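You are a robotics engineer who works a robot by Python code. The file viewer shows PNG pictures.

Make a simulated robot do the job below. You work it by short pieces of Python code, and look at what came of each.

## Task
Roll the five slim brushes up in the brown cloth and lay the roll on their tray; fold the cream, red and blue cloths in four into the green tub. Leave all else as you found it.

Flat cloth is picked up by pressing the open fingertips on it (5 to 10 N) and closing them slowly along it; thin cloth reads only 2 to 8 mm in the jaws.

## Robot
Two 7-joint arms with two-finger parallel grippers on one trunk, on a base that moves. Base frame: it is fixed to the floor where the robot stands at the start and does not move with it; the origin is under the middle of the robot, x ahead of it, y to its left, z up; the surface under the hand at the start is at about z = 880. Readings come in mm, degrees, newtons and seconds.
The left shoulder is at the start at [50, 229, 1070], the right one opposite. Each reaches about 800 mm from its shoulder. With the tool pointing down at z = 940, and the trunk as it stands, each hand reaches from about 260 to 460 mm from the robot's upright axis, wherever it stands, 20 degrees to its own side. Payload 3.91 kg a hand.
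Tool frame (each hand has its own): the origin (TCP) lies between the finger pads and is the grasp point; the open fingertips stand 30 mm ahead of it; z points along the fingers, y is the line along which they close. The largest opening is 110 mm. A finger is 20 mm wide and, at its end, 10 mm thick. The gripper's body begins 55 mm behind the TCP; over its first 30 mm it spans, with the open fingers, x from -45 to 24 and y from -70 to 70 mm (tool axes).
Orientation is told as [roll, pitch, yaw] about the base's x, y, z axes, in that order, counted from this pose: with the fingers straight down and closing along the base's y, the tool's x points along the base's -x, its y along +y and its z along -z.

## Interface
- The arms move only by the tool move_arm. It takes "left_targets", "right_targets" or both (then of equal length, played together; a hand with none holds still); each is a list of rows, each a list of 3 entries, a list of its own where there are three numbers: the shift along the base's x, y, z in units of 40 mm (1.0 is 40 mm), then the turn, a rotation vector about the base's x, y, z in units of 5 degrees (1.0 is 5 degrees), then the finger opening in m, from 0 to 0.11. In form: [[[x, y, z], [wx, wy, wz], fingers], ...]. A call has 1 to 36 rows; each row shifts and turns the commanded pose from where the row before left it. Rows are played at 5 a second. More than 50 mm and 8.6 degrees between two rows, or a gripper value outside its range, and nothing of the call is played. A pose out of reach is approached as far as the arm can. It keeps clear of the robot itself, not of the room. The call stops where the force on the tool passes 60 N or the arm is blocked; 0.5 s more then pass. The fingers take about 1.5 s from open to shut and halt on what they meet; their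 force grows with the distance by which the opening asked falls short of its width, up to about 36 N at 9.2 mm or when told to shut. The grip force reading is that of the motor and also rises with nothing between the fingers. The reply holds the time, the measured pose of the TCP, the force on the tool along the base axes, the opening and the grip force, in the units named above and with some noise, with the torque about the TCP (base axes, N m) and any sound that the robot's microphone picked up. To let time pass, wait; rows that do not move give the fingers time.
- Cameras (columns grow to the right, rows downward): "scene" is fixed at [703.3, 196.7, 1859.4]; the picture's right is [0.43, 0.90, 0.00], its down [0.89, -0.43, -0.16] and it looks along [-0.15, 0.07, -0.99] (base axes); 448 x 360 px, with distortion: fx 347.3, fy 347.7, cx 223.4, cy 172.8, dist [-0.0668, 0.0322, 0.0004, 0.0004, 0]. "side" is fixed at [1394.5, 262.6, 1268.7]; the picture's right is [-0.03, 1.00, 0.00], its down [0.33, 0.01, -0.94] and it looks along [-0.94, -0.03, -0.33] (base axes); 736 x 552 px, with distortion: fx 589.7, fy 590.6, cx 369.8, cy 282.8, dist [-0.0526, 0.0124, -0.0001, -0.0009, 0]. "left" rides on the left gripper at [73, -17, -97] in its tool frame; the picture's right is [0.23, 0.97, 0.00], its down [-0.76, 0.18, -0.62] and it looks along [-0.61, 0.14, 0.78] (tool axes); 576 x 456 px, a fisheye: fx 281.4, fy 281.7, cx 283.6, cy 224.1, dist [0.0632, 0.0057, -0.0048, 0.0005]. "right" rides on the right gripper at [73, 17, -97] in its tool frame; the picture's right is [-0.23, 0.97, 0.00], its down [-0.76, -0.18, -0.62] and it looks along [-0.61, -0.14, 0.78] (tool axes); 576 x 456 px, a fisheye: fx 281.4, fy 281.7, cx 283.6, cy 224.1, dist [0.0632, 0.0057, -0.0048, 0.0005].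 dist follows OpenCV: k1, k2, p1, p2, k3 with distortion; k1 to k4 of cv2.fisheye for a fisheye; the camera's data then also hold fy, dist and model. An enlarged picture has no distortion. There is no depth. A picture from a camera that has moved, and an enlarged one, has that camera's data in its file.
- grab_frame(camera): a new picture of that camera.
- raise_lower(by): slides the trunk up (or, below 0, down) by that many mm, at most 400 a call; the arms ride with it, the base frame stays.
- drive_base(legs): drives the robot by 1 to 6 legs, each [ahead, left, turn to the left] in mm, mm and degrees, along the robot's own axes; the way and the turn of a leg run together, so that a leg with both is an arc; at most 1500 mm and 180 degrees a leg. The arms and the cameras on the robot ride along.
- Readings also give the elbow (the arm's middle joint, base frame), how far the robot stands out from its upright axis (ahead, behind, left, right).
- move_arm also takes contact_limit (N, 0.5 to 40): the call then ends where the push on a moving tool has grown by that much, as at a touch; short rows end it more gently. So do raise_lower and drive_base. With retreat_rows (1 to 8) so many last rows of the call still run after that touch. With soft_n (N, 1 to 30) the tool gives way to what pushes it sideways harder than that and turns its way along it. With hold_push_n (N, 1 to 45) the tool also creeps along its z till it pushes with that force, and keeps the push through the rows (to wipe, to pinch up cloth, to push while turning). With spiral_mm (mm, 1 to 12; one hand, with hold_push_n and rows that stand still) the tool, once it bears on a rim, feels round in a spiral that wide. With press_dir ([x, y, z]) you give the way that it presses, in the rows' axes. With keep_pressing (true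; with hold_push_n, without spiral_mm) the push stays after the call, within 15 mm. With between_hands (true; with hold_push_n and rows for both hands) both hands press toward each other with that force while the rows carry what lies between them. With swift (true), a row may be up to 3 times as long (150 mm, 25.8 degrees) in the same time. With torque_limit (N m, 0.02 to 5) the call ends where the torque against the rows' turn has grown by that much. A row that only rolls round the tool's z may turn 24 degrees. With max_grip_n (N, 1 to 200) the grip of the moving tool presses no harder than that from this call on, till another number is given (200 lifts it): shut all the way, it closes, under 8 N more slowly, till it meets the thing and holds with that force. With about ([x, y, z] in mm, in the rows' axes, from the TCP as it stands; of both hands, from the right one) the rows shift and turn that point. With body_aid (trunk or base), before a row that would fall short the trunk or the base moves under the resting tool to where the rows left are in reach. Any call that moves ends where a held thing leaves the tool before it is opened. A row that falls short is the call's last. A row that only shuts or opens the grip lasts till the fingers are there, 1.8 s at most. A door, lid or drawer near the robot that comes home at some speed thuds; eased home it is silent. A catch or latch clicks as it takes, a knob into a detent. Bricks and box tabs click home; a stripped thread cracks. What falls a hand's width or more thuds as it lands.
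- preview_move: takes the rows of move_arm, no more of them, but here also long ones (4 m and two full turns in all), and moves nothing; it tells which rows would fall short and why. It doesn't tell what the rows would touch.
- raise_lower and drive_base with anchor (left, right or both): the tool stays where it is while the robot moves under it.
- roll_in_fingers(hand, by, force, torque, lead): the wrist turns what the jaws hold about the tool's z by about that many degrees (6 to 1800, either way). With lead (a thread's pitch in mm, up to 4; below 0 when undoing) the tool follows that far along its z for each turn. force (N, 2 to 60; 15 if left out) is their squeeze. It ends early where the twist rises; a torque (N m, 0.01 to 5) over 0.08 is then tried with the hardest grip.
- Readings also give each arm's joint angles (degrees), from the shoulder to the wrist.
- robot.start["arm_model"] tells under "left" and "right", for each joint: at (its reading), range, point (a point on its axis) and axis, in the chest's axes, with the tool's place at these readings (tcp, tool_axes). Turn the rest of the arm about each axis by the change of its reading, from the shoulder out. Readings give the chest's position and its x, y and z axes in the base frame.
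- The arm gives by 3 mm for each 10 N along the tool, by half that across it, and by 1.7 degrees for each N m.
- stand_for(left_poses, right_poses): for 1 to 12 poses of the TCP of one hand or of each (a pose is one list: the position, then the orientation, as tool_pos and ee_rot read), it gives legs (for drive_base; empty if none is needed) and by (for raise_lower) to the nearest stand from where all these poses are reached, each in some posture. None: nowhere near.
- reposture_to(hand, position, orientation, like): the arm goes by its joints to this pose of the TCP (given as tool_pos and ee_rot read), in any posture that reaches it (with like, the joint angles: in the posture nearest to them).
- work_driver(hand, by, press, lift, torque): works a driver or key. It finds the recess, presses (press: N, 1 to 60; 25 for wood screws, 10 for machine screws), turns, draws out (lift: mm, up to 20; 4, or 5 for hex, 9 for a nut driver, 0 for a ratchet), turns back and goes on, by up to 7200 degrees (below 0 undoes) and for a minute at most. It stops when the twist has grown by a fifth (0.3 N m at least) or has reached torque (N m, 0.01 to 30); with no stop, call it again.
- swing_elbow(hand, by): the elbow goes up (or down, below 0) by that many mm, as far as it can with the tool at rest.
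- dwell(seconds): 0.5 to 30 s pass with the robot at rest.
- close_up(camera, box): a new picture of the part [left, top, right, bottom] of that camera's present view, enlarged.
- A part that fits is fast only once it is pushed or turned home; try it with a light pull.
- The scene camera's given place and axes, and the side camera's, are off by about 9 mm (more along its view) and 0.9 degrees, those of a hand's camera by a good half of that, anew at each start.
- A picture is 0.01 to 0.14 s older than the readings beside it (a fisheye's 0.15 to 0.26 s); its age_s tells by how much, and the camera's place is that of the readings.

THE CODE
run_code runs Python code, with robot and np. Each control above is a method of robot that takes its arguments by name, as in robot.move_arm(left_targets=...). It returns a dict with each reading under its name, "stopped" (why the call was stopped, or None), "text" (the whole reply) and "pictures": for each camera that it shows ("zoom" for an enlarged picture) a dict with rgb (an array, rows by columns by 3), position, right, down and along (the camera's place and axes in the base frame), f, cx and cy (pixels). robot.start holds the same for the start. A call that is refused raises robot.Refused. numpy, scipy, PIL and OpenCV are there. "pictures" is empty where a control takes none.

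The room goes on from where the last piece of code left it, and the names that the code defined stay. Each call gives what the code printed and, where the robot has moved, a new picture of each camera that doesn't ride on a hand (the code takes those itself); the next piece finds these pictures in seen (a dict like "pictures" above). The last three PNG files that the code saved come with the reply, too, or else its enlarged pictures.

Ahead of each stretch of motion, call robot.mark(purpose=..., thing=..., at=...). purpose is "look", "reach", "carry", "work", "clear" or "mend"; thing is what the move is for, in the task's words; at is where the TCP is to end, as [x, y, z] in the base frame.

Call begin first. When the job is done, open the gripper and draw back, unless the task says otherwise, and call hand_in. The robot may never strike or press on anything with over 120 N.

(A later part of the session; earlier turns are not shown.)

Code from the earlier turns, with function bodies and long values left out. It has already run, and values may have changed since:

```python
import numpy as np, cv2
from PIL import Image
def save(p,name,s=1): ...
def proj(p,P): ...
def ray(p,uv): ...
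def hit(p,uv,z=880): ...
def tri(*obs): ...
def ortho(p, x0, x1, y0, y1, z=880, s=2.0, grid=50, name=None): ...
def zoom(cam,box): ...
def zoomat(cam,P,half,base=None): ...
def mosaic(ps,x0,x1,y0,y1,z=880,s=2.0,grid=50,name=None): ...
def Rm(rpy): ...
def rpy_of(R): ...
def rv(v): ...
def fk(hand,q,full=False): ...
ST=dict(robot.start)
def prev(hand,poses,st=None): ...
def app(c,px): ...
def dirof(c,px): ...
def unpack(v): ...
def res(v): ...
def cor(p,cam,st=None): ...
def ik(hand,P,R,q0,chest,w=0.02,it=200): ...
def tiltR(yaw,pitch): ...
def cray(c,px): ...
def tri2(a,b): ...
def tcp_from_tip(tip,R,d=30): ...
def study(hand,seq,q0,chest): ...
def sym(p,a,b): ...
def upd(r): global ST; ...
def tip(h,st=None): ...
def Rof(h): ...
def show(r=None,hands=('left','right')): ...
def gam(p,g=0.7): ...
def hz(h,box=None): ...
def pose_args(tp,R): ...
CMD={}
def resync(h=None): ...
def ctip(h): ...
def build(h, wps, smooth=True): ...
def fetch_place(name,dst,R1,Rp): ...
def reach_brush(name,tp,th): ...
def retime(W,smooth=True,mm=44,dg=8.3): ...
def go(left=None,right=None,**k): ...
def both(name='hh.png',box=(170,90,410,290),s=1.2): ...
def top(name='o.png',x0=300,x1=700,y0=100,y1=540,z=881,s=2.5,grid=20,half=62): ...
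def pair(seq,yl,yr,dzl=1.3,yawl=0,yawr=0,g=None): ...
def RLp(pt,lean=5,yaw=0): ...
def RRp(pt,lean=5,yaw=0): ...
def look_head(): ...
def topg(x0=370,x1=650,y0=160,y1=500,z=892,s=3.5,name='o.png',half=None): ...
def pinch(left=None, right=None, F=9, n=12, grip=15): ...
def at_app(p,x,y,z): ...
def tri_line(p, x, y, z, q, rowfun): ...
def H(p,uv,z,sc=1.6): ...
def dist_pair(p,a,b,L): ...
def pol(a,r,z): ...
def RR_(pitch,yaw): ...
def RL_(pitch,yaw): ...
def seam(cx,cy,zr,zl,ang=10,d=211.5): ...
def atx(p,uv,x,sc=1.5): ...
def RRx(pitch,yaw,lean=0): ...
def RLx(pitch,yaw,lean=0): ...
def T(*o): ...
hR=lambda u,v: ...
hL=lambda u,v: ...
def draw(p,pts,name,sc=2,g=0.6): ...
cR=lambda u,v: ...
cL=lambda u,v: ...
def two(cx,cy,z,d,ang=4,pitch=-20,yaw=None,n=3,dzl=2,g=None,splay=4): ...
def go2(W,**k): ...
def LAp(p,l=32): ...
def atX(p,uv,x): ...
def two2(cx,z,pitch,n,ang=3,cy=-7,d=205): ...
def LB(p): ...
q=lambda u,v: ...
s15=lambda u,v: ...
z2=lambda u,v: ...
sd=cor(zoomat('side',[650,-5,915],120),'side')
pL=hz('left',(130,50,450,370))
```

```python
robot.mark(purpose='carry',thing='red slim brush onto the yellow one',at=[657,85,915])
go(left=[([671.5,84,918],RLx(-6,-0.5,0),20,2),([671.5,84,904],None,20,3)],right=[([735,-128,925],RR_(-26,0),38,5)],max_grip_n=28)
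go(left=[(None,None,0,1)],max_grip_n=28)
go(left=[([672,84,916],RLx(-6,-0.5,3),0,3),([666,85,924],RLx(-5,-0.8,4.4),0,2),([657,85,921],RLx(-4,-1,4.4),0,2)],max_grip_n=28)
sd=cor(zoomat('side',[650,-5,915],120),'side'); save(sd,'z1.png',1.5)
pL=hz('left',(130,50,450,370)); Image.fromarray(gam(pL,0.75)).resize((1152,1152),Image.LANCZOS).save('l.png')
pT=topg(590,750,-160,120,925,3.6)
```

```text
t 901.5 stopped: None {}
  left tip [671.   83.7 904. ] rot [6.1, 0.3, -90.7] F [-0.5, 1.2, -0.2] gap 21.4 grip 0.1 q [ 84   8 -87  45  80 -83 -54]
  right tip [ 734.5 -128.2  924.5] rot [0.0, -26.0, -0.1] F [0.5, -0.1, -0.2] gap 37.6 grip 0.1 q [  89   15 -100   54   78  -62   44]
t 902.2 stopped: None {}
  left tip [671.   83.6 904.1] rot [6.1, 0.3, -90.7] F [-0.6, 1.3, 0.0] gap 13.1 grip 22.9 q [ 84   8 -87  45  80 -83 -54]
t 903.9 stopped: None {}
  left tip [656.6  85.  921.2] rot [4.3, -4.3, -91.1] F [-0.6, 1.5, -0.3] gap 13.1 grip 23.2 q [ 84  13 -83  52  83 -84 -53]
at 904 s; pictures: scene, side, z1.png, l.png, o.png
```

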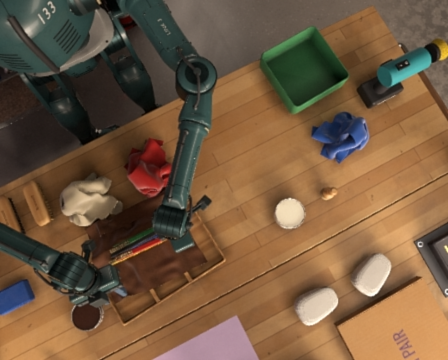

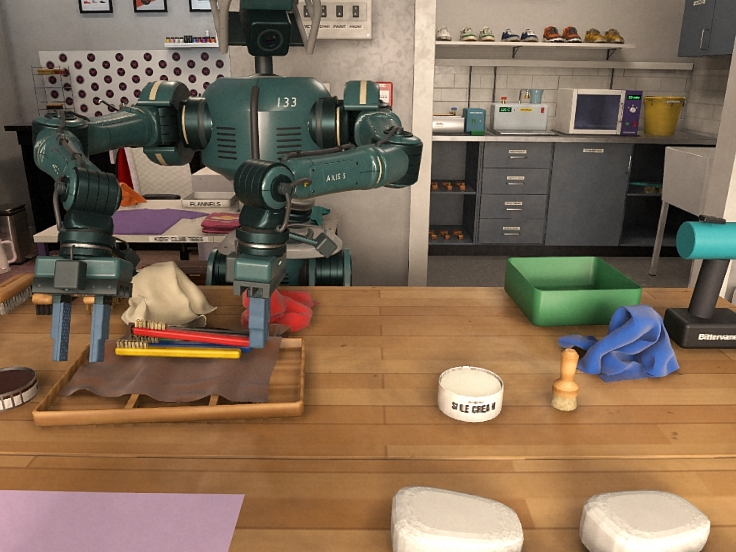

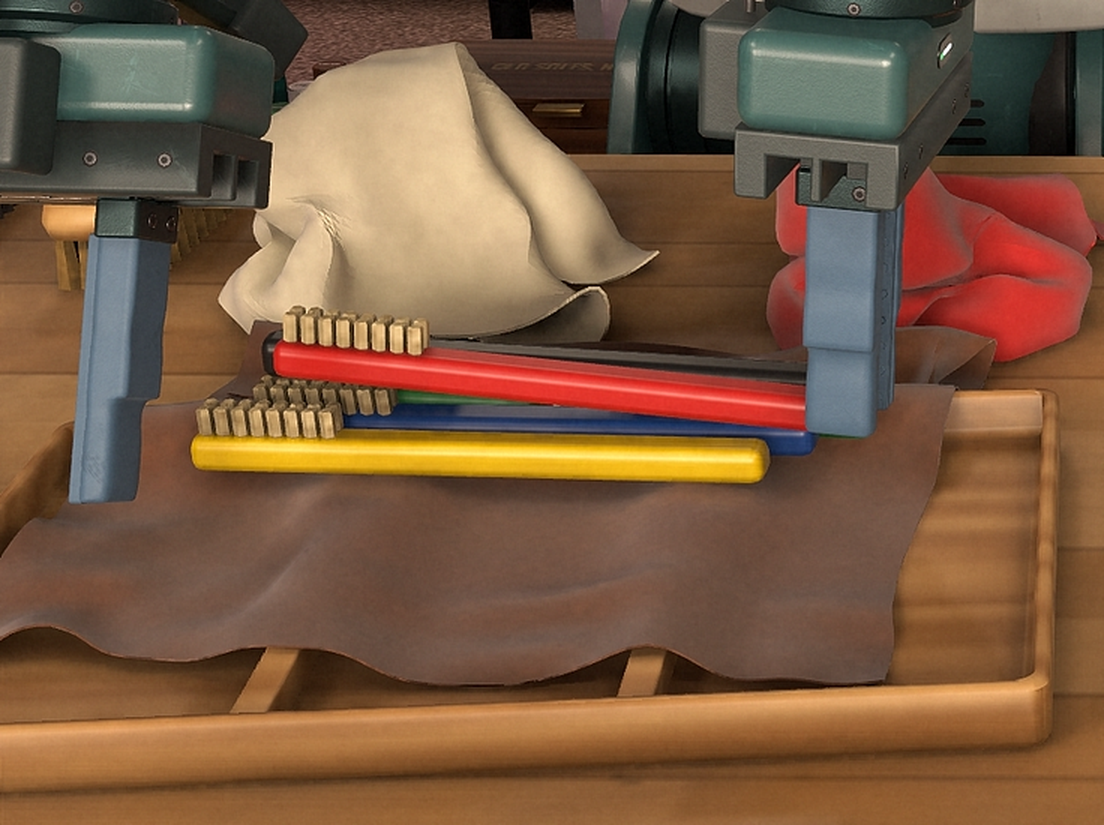

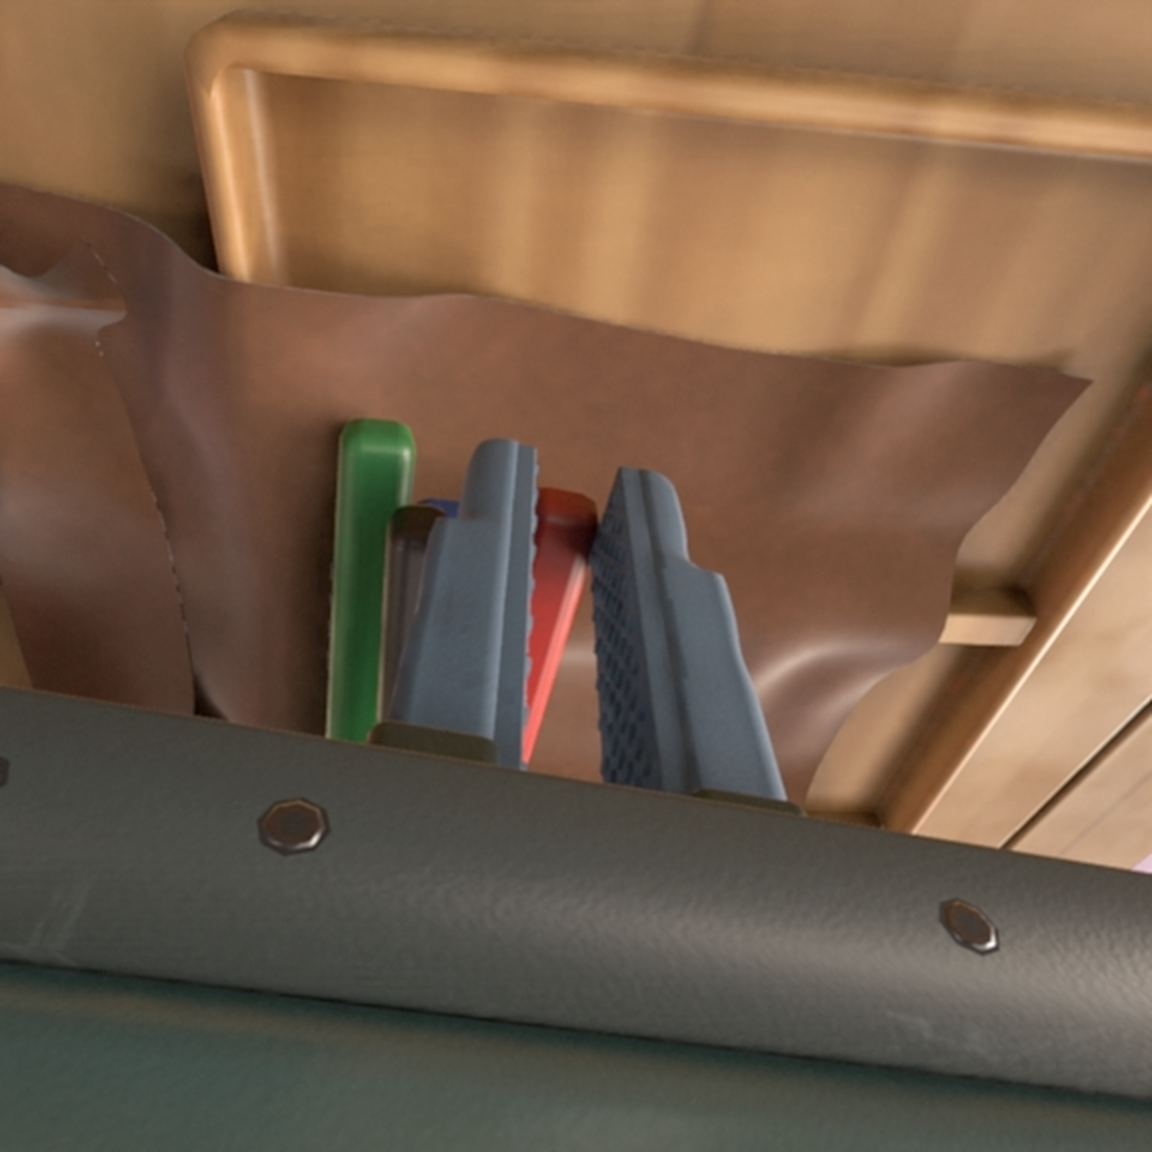

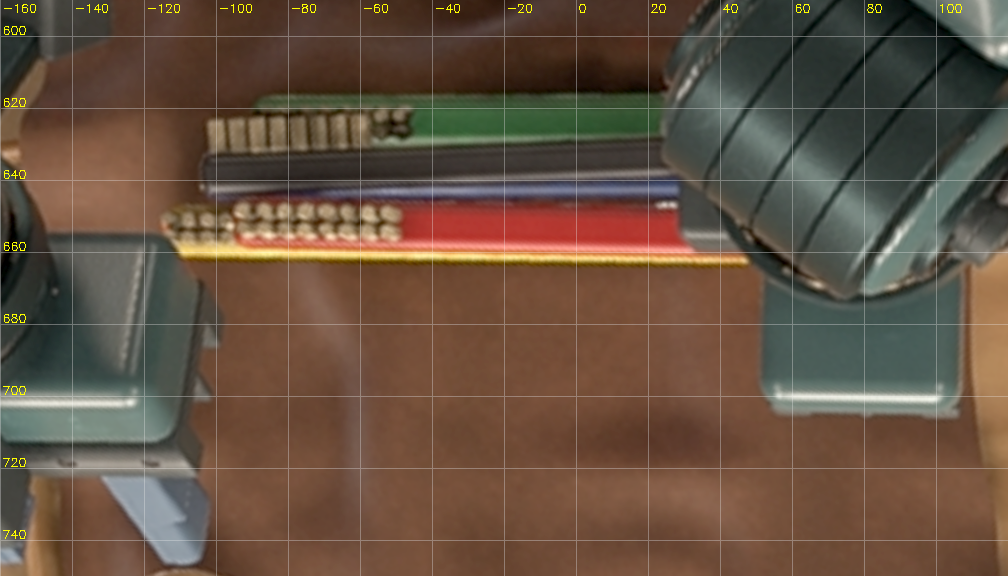

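```python
r=go(left=[([657.8,85.5,913],None,0,4)],contact_limit=1.2,smooth=False)
resync('left'); CMD['left'][2]=13
robot.mark(purpose='reach',thing='brown cloth: inner flap corners',at=[758,86,915])
t0=ctip('left')
go(left=[(None,None,19,2),(t0+[2,8,22],None,22,3),([715,100,955],RR_(-18,-45),34,6),([755,86,918],RR_(-28,0),34,7)],max_grip_n=200)
sd=cor(zoomat('side',[690,-15,905],150),'side'); save(sd,'z1.png',1.5)
pR,pL=both(box=(150,70,430,300))
```

```text
t 905.8 stopped: stopped in row 4 (left hand): the force on the tool changed by as much as was asked; the commanded pose now lies on the row's line, as far along as the tool got {}
  left tip [657.   84.8 914. ] rot [4.3, -4.3, -91.1] F [-0.8, 1.2, 0.4] gap 13.1 grip 23.7 q [ 83  12 -83  51  82 -84 -53]
t 910.5 stopped: None {}
  left tip [755.7  86.2 917.8] rot [-0.3, -28.2, -0.4] F [-0.9, 1.0, -0.2] gap 34.2 grip 0.0 q [ 82   7 -84  43  64 -64  39]
at 910 s; pictures: scene, side, z1.png, hh.png
```

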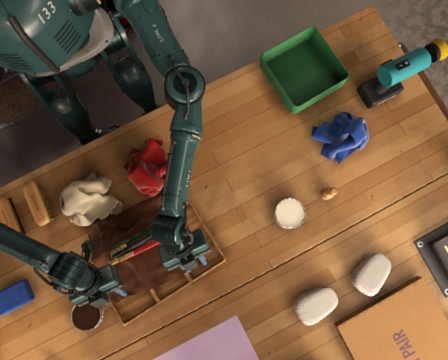

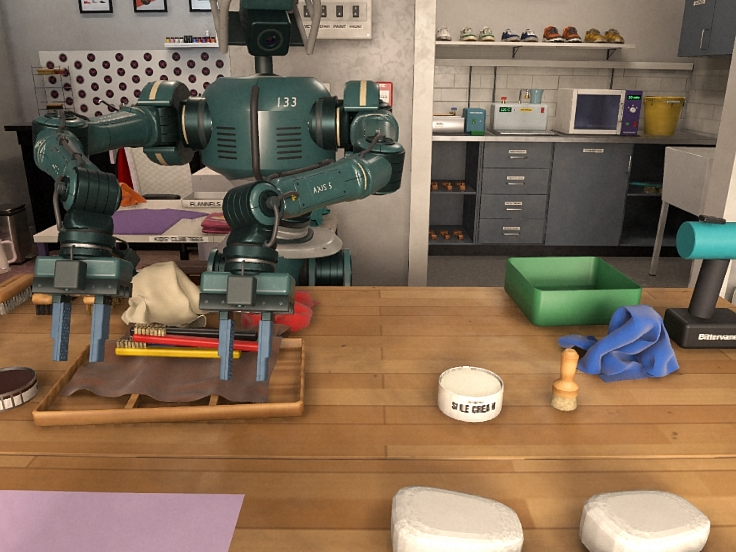

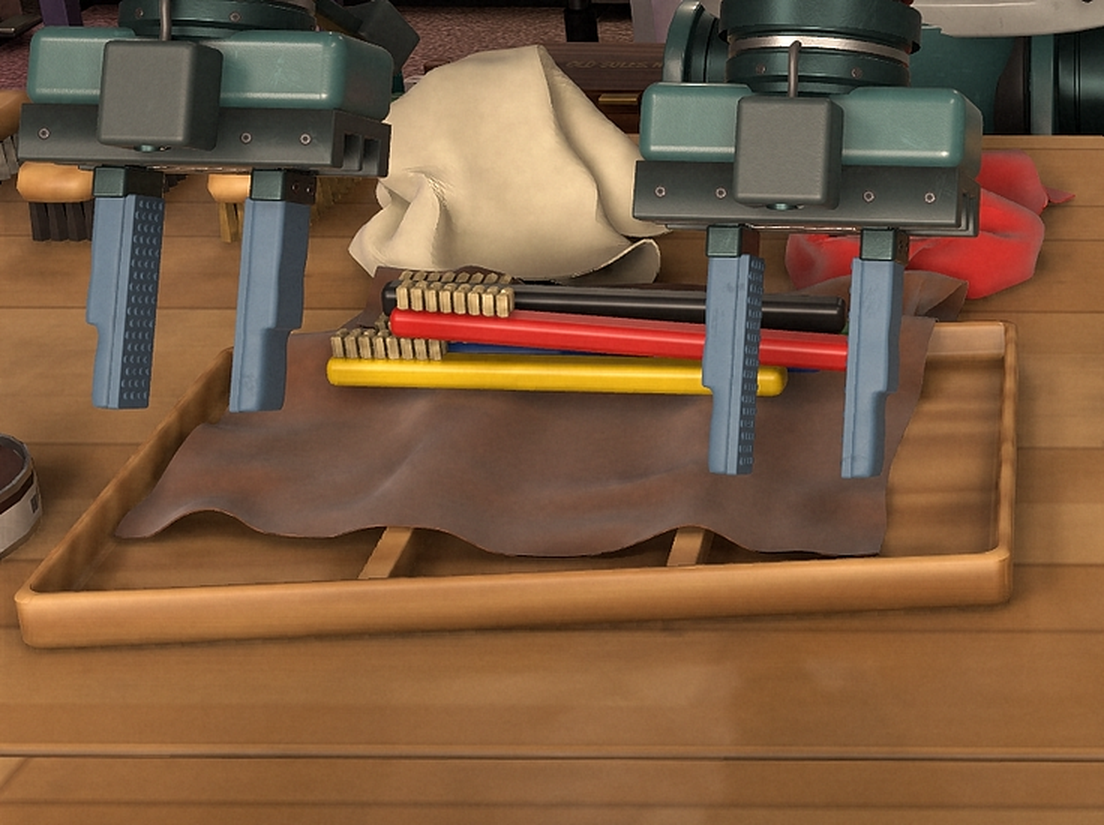

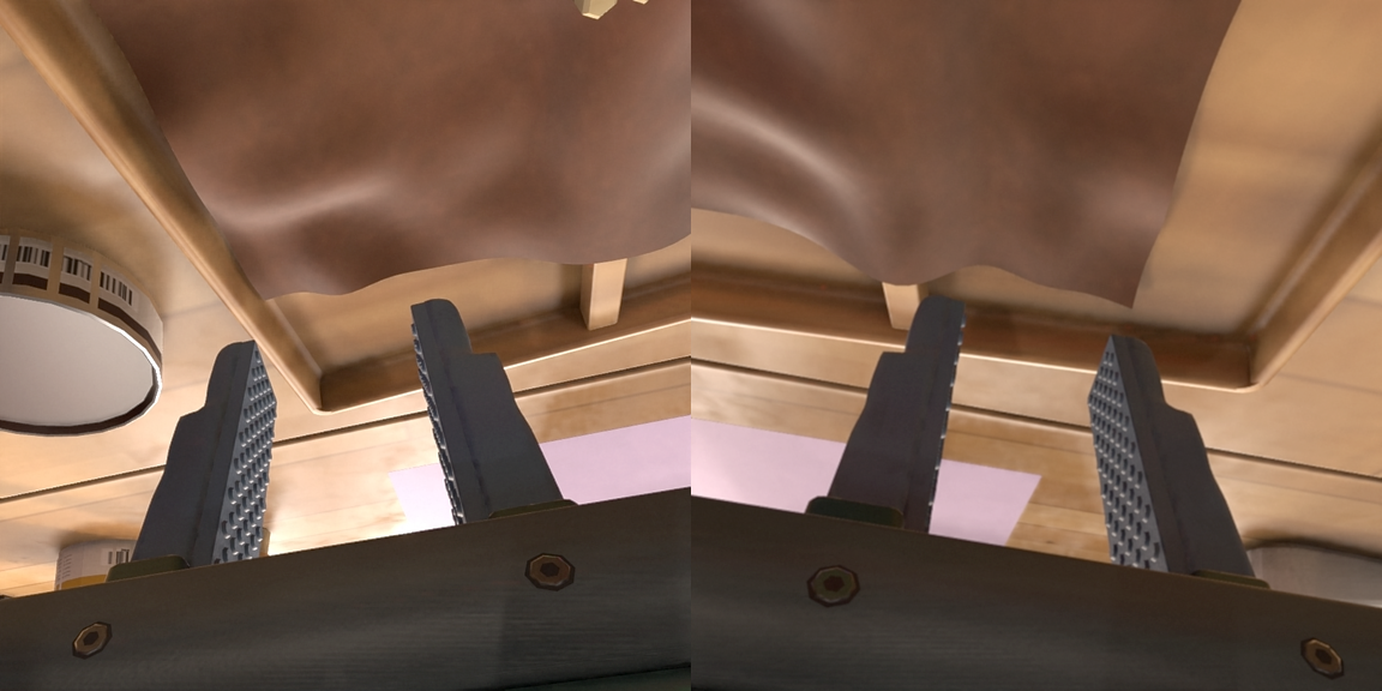

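```python
print('R corner',T((pR,hR(268,299)),(sd,s15(117,537))),np.round(hit(pR,hR(268,299),887),1))
print('R wave',T((pR,hR(335,295)),(sd,s15(210,511))),np.round(hit(pR,hR(335,295),897),1))
print('R inner',np.round(hit(pR,hR(450,265),887),1),np.round(hit(pR,hR(400,275),890),1),'side',np.round(hit(pR,hR(215,225),888),1),'rim',np.round(hit(pR,hR(240,315),899),1))
print('L corner',T((pL,hL(1133,307)),(sd,s15(881,553))),np.round(hit(pL,hL(1133,307),887),1))
print('L edge',np.round(hit(pL,hL(1050,288),888),1),np.round(hit(pL,hL(975,265),887),1),'side',np.round(hit(pL,hL(1160,230),888),1))
pT=topg(590,790,-170,130,912,3.3)
```

```text
R corner (array([ 755.9, -151.8,  885.6]), [1.8, 1.8]) [ 752.9 -149.7  887. ]
R wave (array([ 748.2, -126. ,  893.6]), [2.7, 2.7]) [ 746.4 -128.2  897. ]
R inner [756.5 -93.1 887. ] [ 752.4 -108.5  890. ] side [ 719.6 -154.1  888. ] rim [ 743.2 -156.1  899. ]
L corner (array([763.2, 116.2, 890.6]), [1.4, 1.4]) [767.8 116.3 887. ]
L edge [766.3  91.  888. ] [764.8  69.1 887. ] side [737.  111.5 888. ]
at 910 s; pictures: o.png
```

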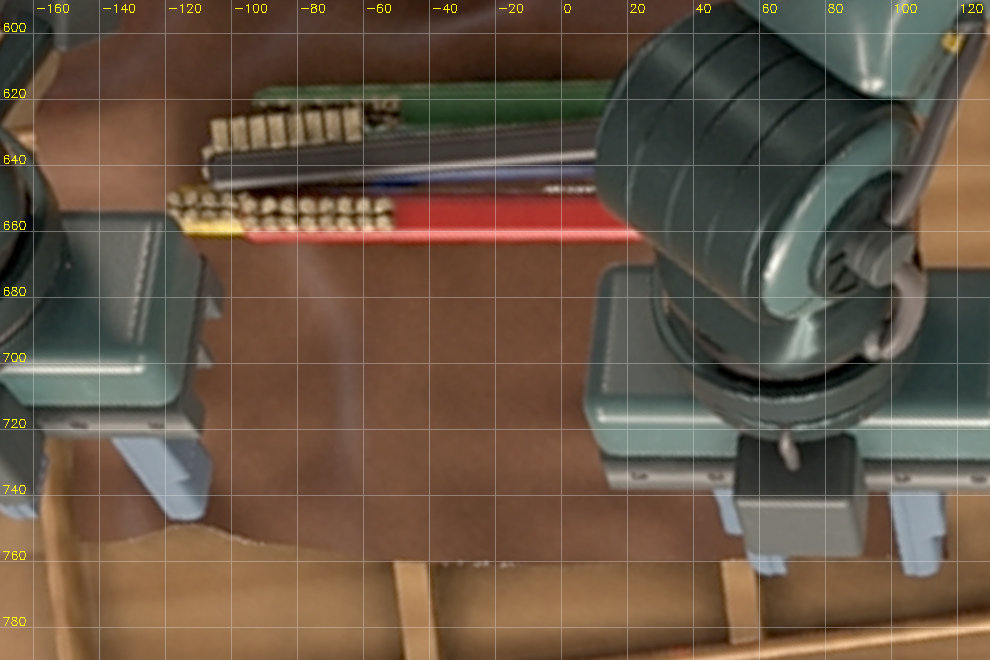

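```python
robot.mark(purpose='reach',thing='brown cloth: pinch the inner flap corners',at=[762,87,893])
go(right=[([748,-119,905],RR_(-27,0),38,3),([750,-119,889.5],None,38,2)],left=[([760,87,905],RR_(-29,0),34,3),([761,87,894.5],None,34,2)],max_grip_n=200)
go(right=[(None,None,38,2)],left=[(None,None,34,2)],hold_push_n=6,press_dir=[0,0,-1],check=False)
CMD['right'][2]=38; CMD['left'][2]=34
go(right=[(None,None,0,4)],left=[(None,None,0,4)],hold_push_n=6,press_dir=[0,0,-1],check=False,smooth=False)
pR,pL=both(box=(190,110,390,280))
print(ST['right_finger_gap'],ST['left_finger_gap'])
pT=topg(590,790,-170,130,912,3.3)
```

```text
t 911.9 stopped: None {}
  left tip [760.8  87.1 893.7] rot [0.0, -28.9, -0.6] F [-0.6, 1.4, -0.5] gap 34.2 grip 0.0 q [ 79   6 -84  39  62 -61  37]
  right tip [ 749.1 -119.6  889.5] rot [0.2, -26.8, -0.2] F [0.4, -0.6, -0.3] gap 37.6 grip 0.0 q [ 85  10 -99  45  76 -58  41]
t 912.7 stopped: None {}
  left tip [761.   87.  893.5] rot [0.0, -29.2, -0.6] F [-0.6, 1.6, 5.5] gap 34.2 grip 0.1 q [ 79   6 -84  38  62 -61  37]
  right tip [ 749.7 -119.7  888.4] rot [0.2, -27.1, -0.3] F [0.2, -1.3, 5.4] gap 37.6 grip 0.0 q [ 84  10 -99  44  76 -57  41]
t 919.2 stopped: None {}
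  left tip [760.6  81.8 894.1] rot [-1.3, -29.6, -0.2] F [-1.0, -5.4, 6.3] gap 4.2 grip 4.6 q [ 79   6 -83  39  62 -60  38]
  right tip [ 748.8 -111.8  891.3] rot [1.0, -27.4, 0.0] F [0.6, 8.8, 5.5] gap 1.9 grip 36.0 q [ 85  10 -99  45  76 -57  42]
1.9 4.2
at 919 s; pictures: scene, side, hh.png, o.png
```

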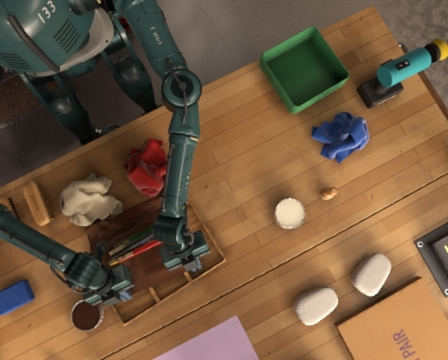

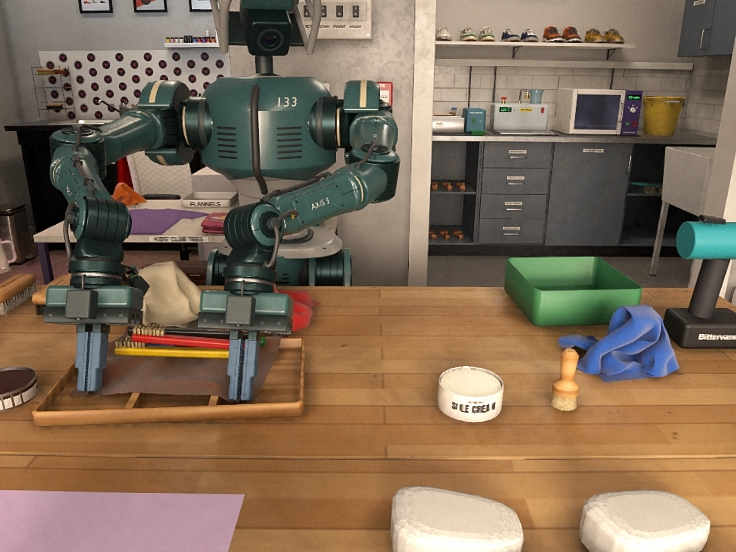

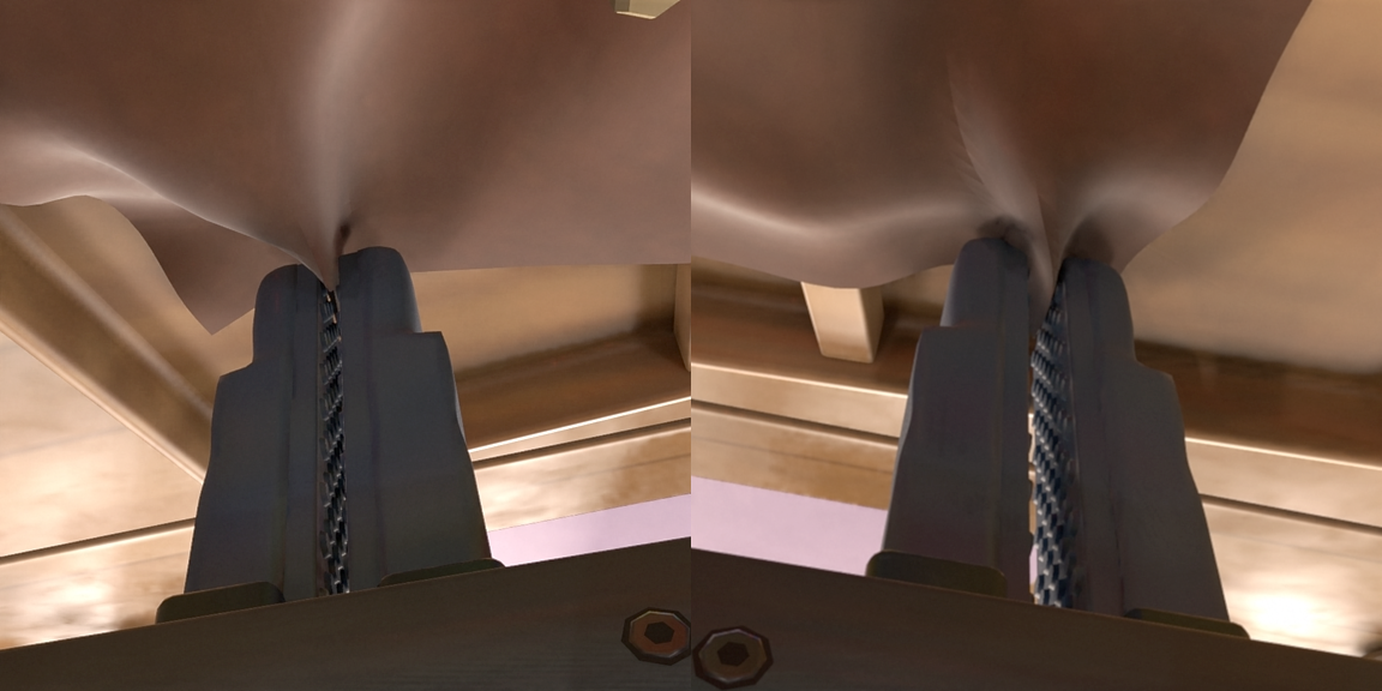

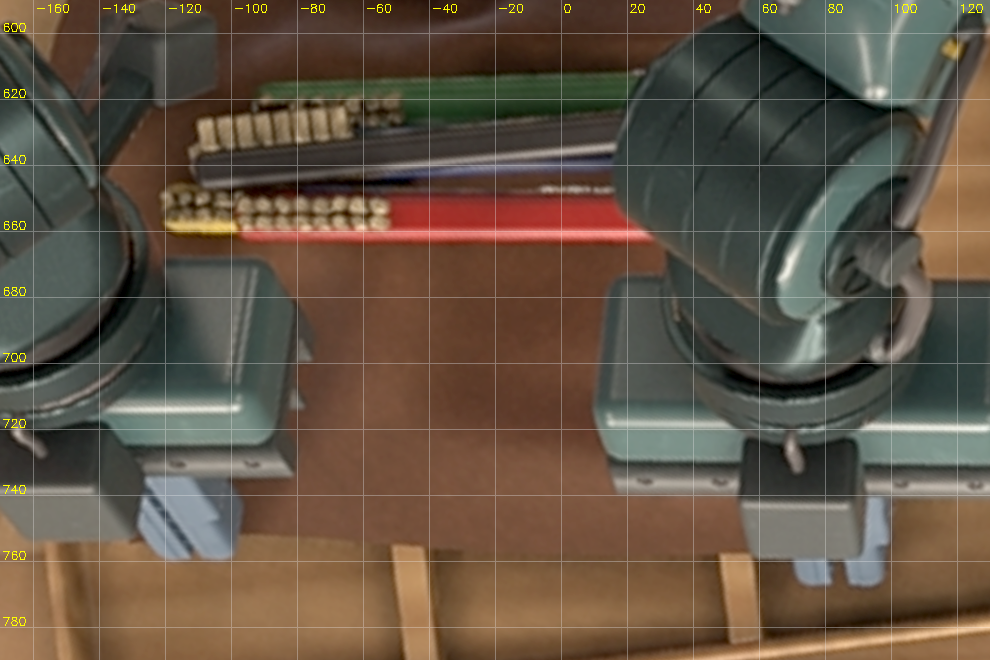

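```python
robot.mark(purpose='work',thing='brown cloth: fold the inner flap over the brushes',at=[690,78,975])
resync()
for h in ('left','right'): CMD[h][2]=0
go(right=[([748,-110,900],RR_(-28,0),0,3),([756,-108,910],RR_(-31,0),0,2),([777,-108,913],RR_(-36,0),0,5),([768,-108,930],RR_(-38,0),0,3)],
   left=[([759,80,905],RR_(-30,0),0,3),([765,79,915],RR_(-33,0),0,2),([787,79,918],RR_(-40,0),0,5),([778,79,936],RR_(-41,0),0,3)])
pT=topg(590,790,-170,130,912,3.3)
sd=cor(zoomat('side',[690,-15,915],150),'side'); save(sd,'z1.png',1.5)
pR,pL=both(box=(60,0,516,330))
```

```text
t 922.2 stopped: None {}
  left tip [778.1  80.9 930.9] rot [0.2, -40.1, 0.3] F [-0.3, -3.8, -0.7] gap 1.9 grip 35.9 q [ 81   9 -85  49  51 -57  50]
  right tip [ 767.8 -111.9  924.3] rot [-0.5, -37.4, 0.2] F [0.1, 4.1, 0.0] gap 1.9 grip 36.3 q [  87   13 -101   53   65  -53   52]
at 922 s; pictures: scene, side, o.png, z1.png, hh.png
```

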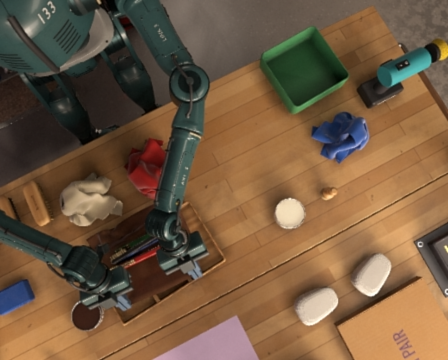

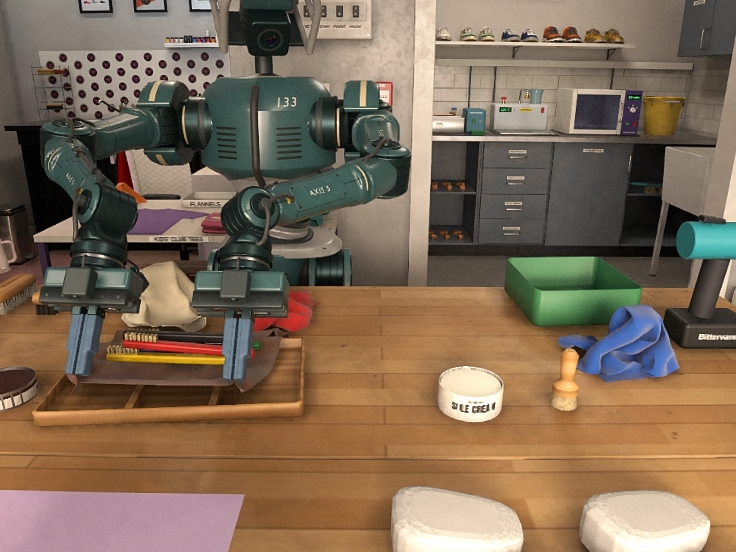

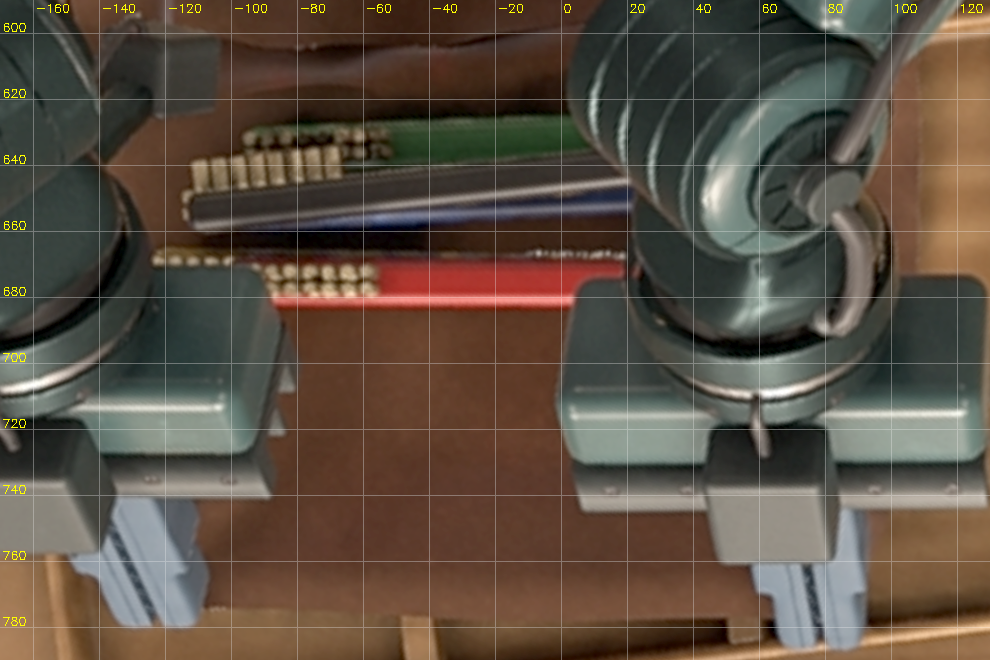

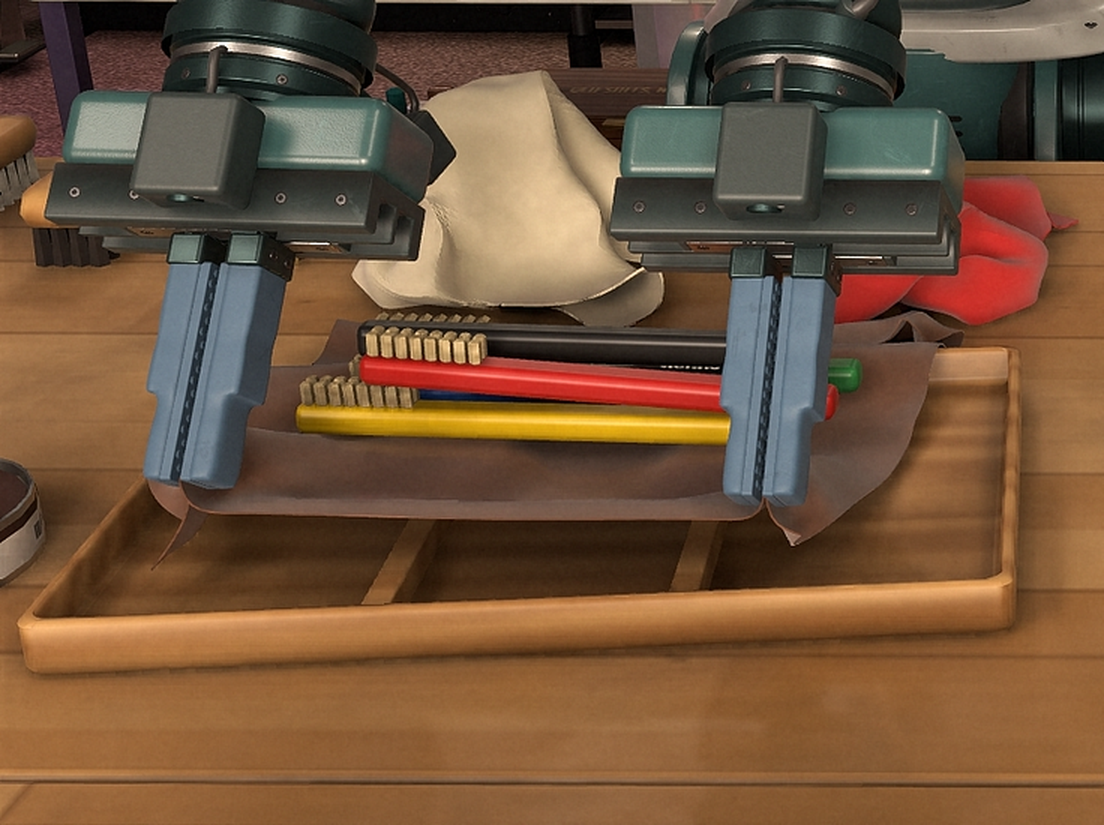

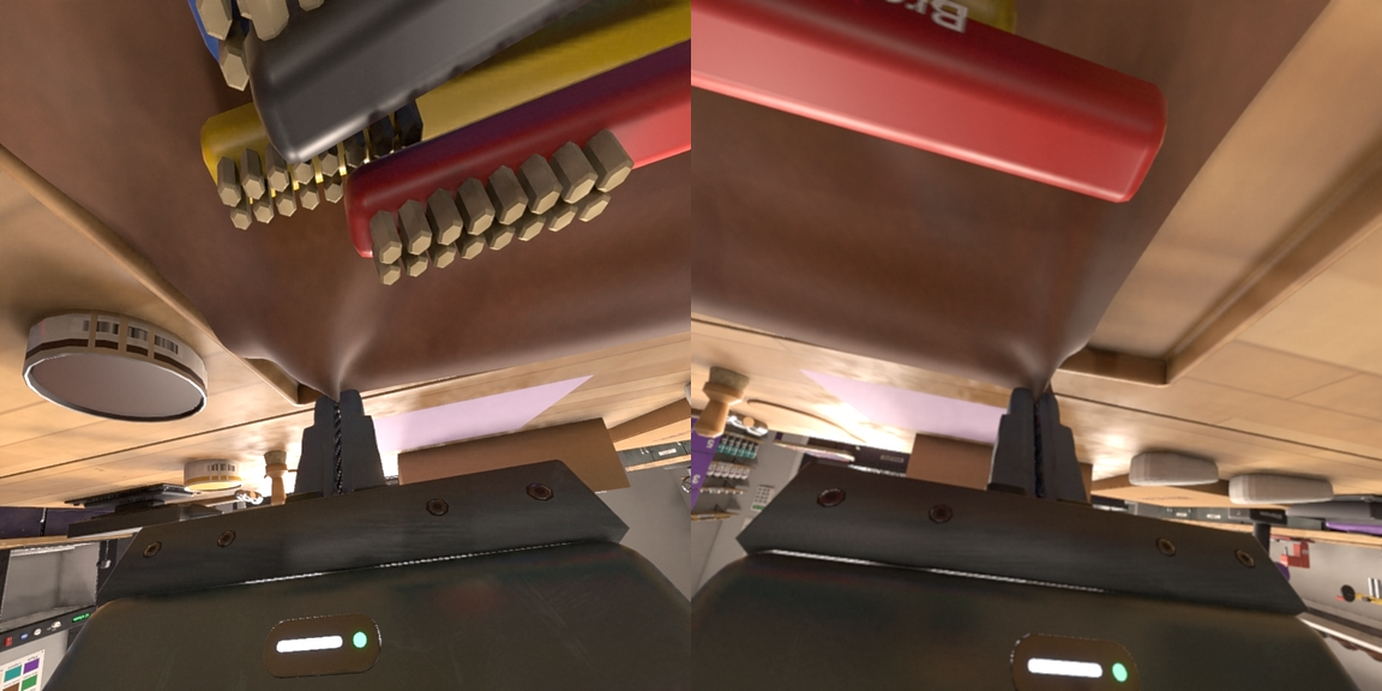

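```python
resync()
for h in ('left','right'): CMD[h][2]=0
go(right=[([745,-110,958],RR_(-42,0),0,4),([722,-110,974],RR_(-47,0),0,3),([698,-110,980],RR_(-52,0),0,3)],
   left=[([752,79,967],RR_(-44,0),0,4),([726,79,984],RR_(-48,0),0,3),([698,79,990],RR_(-52,0),0,3)])
pT=topg(590,790,-170,130,912,3.3)
sd=cor(zoomat('side',[680,-15,930],150),'side'); save(sd,'z1.png',1.5)
pR,pL=both(box=(60,0,516,330))
```

```text
t 924.7 stopped: None {}
  left tip [697.7  80.3 990.4] rot [1.0, -52.3, -0.7] F [-0.2, -2.7, -0.7] gap 1.9 grip 36.6 q [ 84  26 -90  90  34 -68  75]
  right tip [ 699.  -110.8  980.5] rot [0.1, -52.1, -0.5] F [0.1, 2.9, -0.4] gap 1.9 grip 35.6 q [  94   27 -105   90   39  -61   84]
at 925 s; pictures: scene, side, o.png, z1.png, hh.png
```

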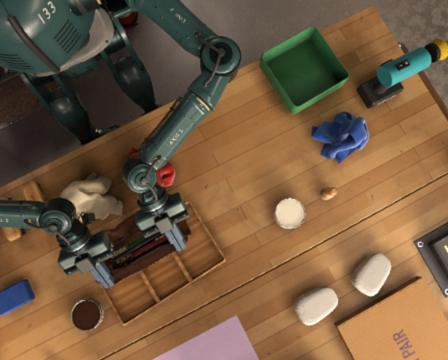

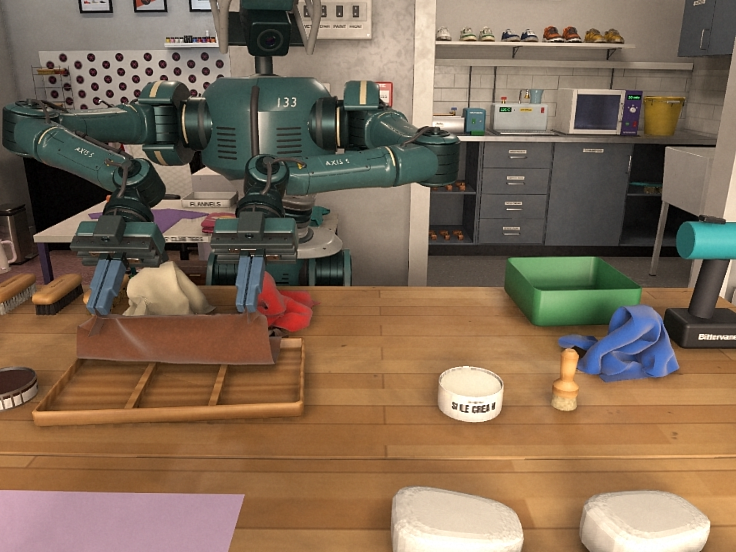

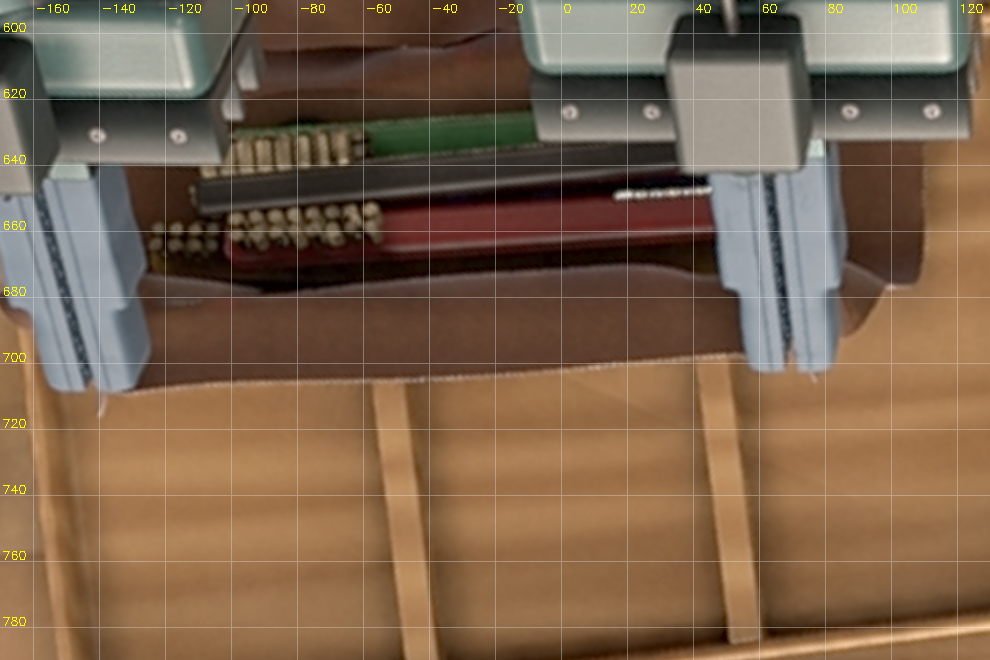

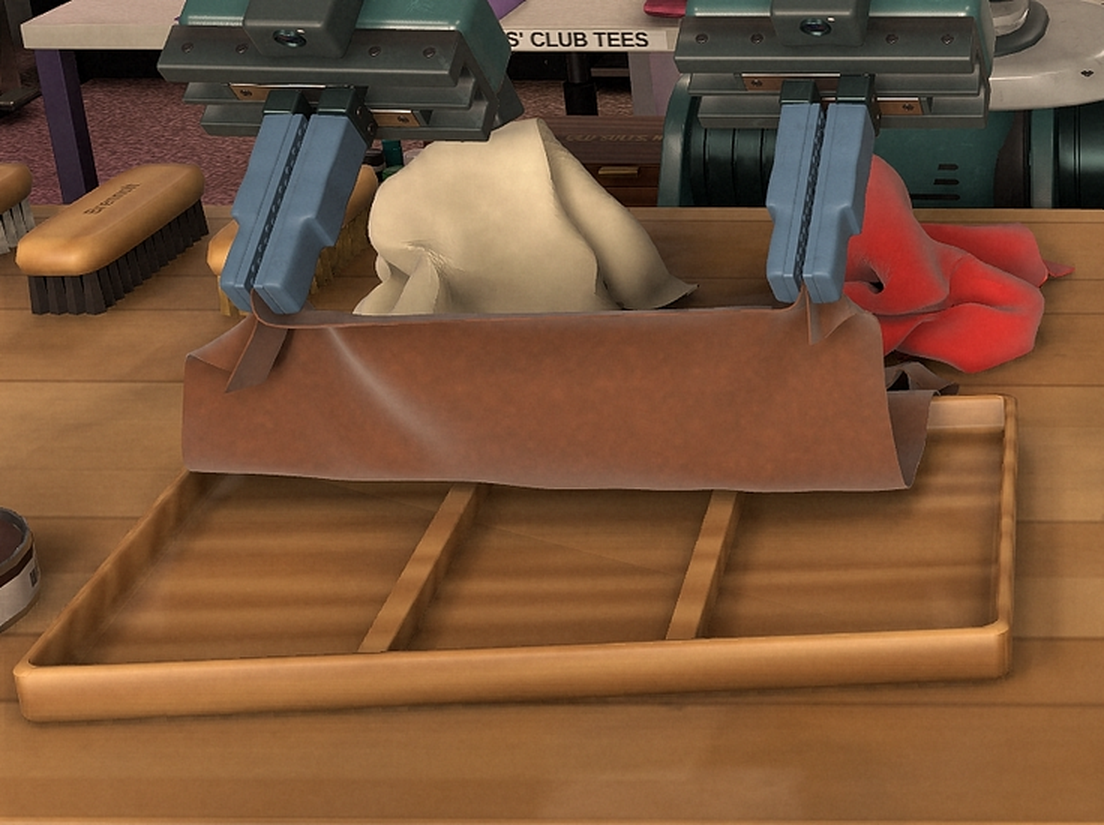

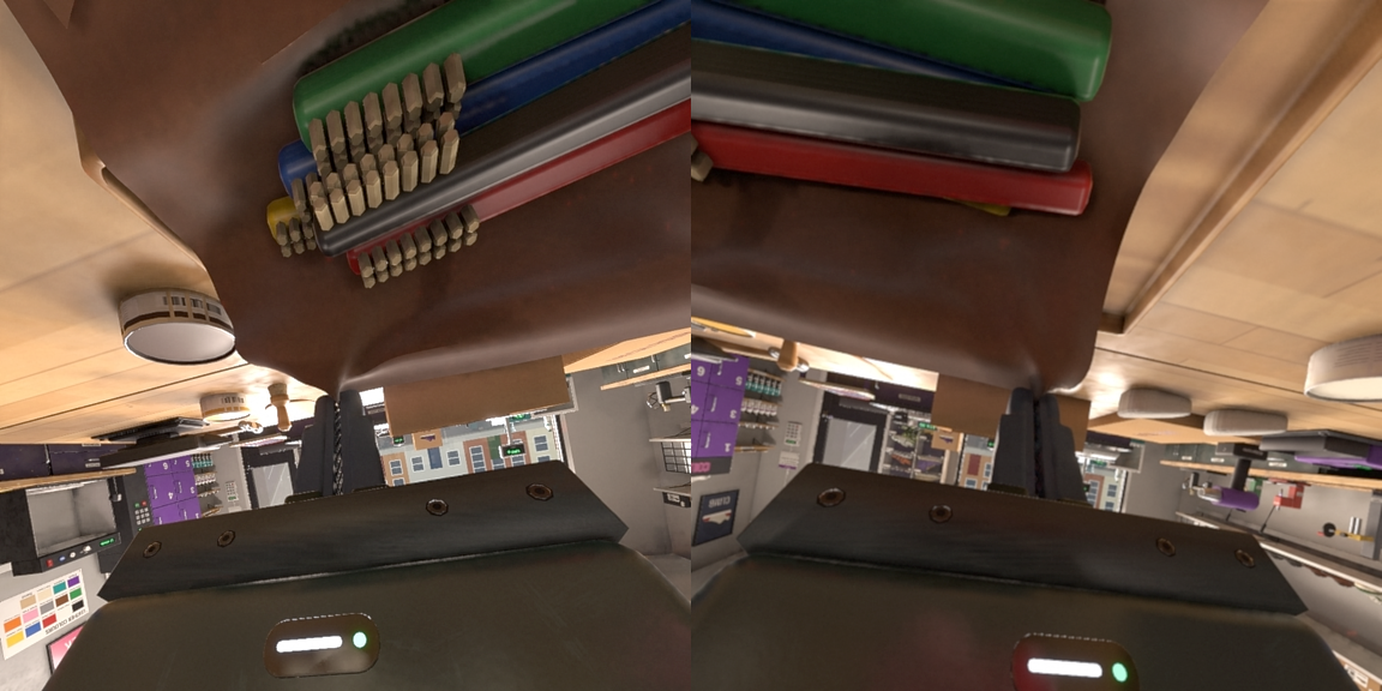

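```python
go(right=[([680,-110,976],RR_(-55,0),0,3),([662,-109,966],RR_(-56,1),0,3)],
   left=[([677,79,980],RR_(-55,0),0,3),([652,78,962],RR_(-56,1),0,3)])
pT=topg(570,770,-170,130,925,3.3)
sd=cor(zoomat('side',[660,-15,930],150),'side'); save(sd,'z1.png',1.5)
pR,pL=both(box=(60,0,516,330))
```

```text
t 926.6 stopped: None {}
  left tip [652.3  79.6 962.6] rot [0.8, -56.2, 0.4] F [0.3, -2.7, -0.5] gap 1.9 grip 36.2 q [ 79  29 -92 101  23 -74  85]
  right tip [ 663.2 -110.3  966.6] rot [-0.1, -56.1, 0.8] F [0.2, 2.7, -0.5] gap 1.9 grip 35.9 q [  92   31 -107  101   29  -64   93]
at 927 s; pictures: scene, side, o.png, z1.png, hh.png
```

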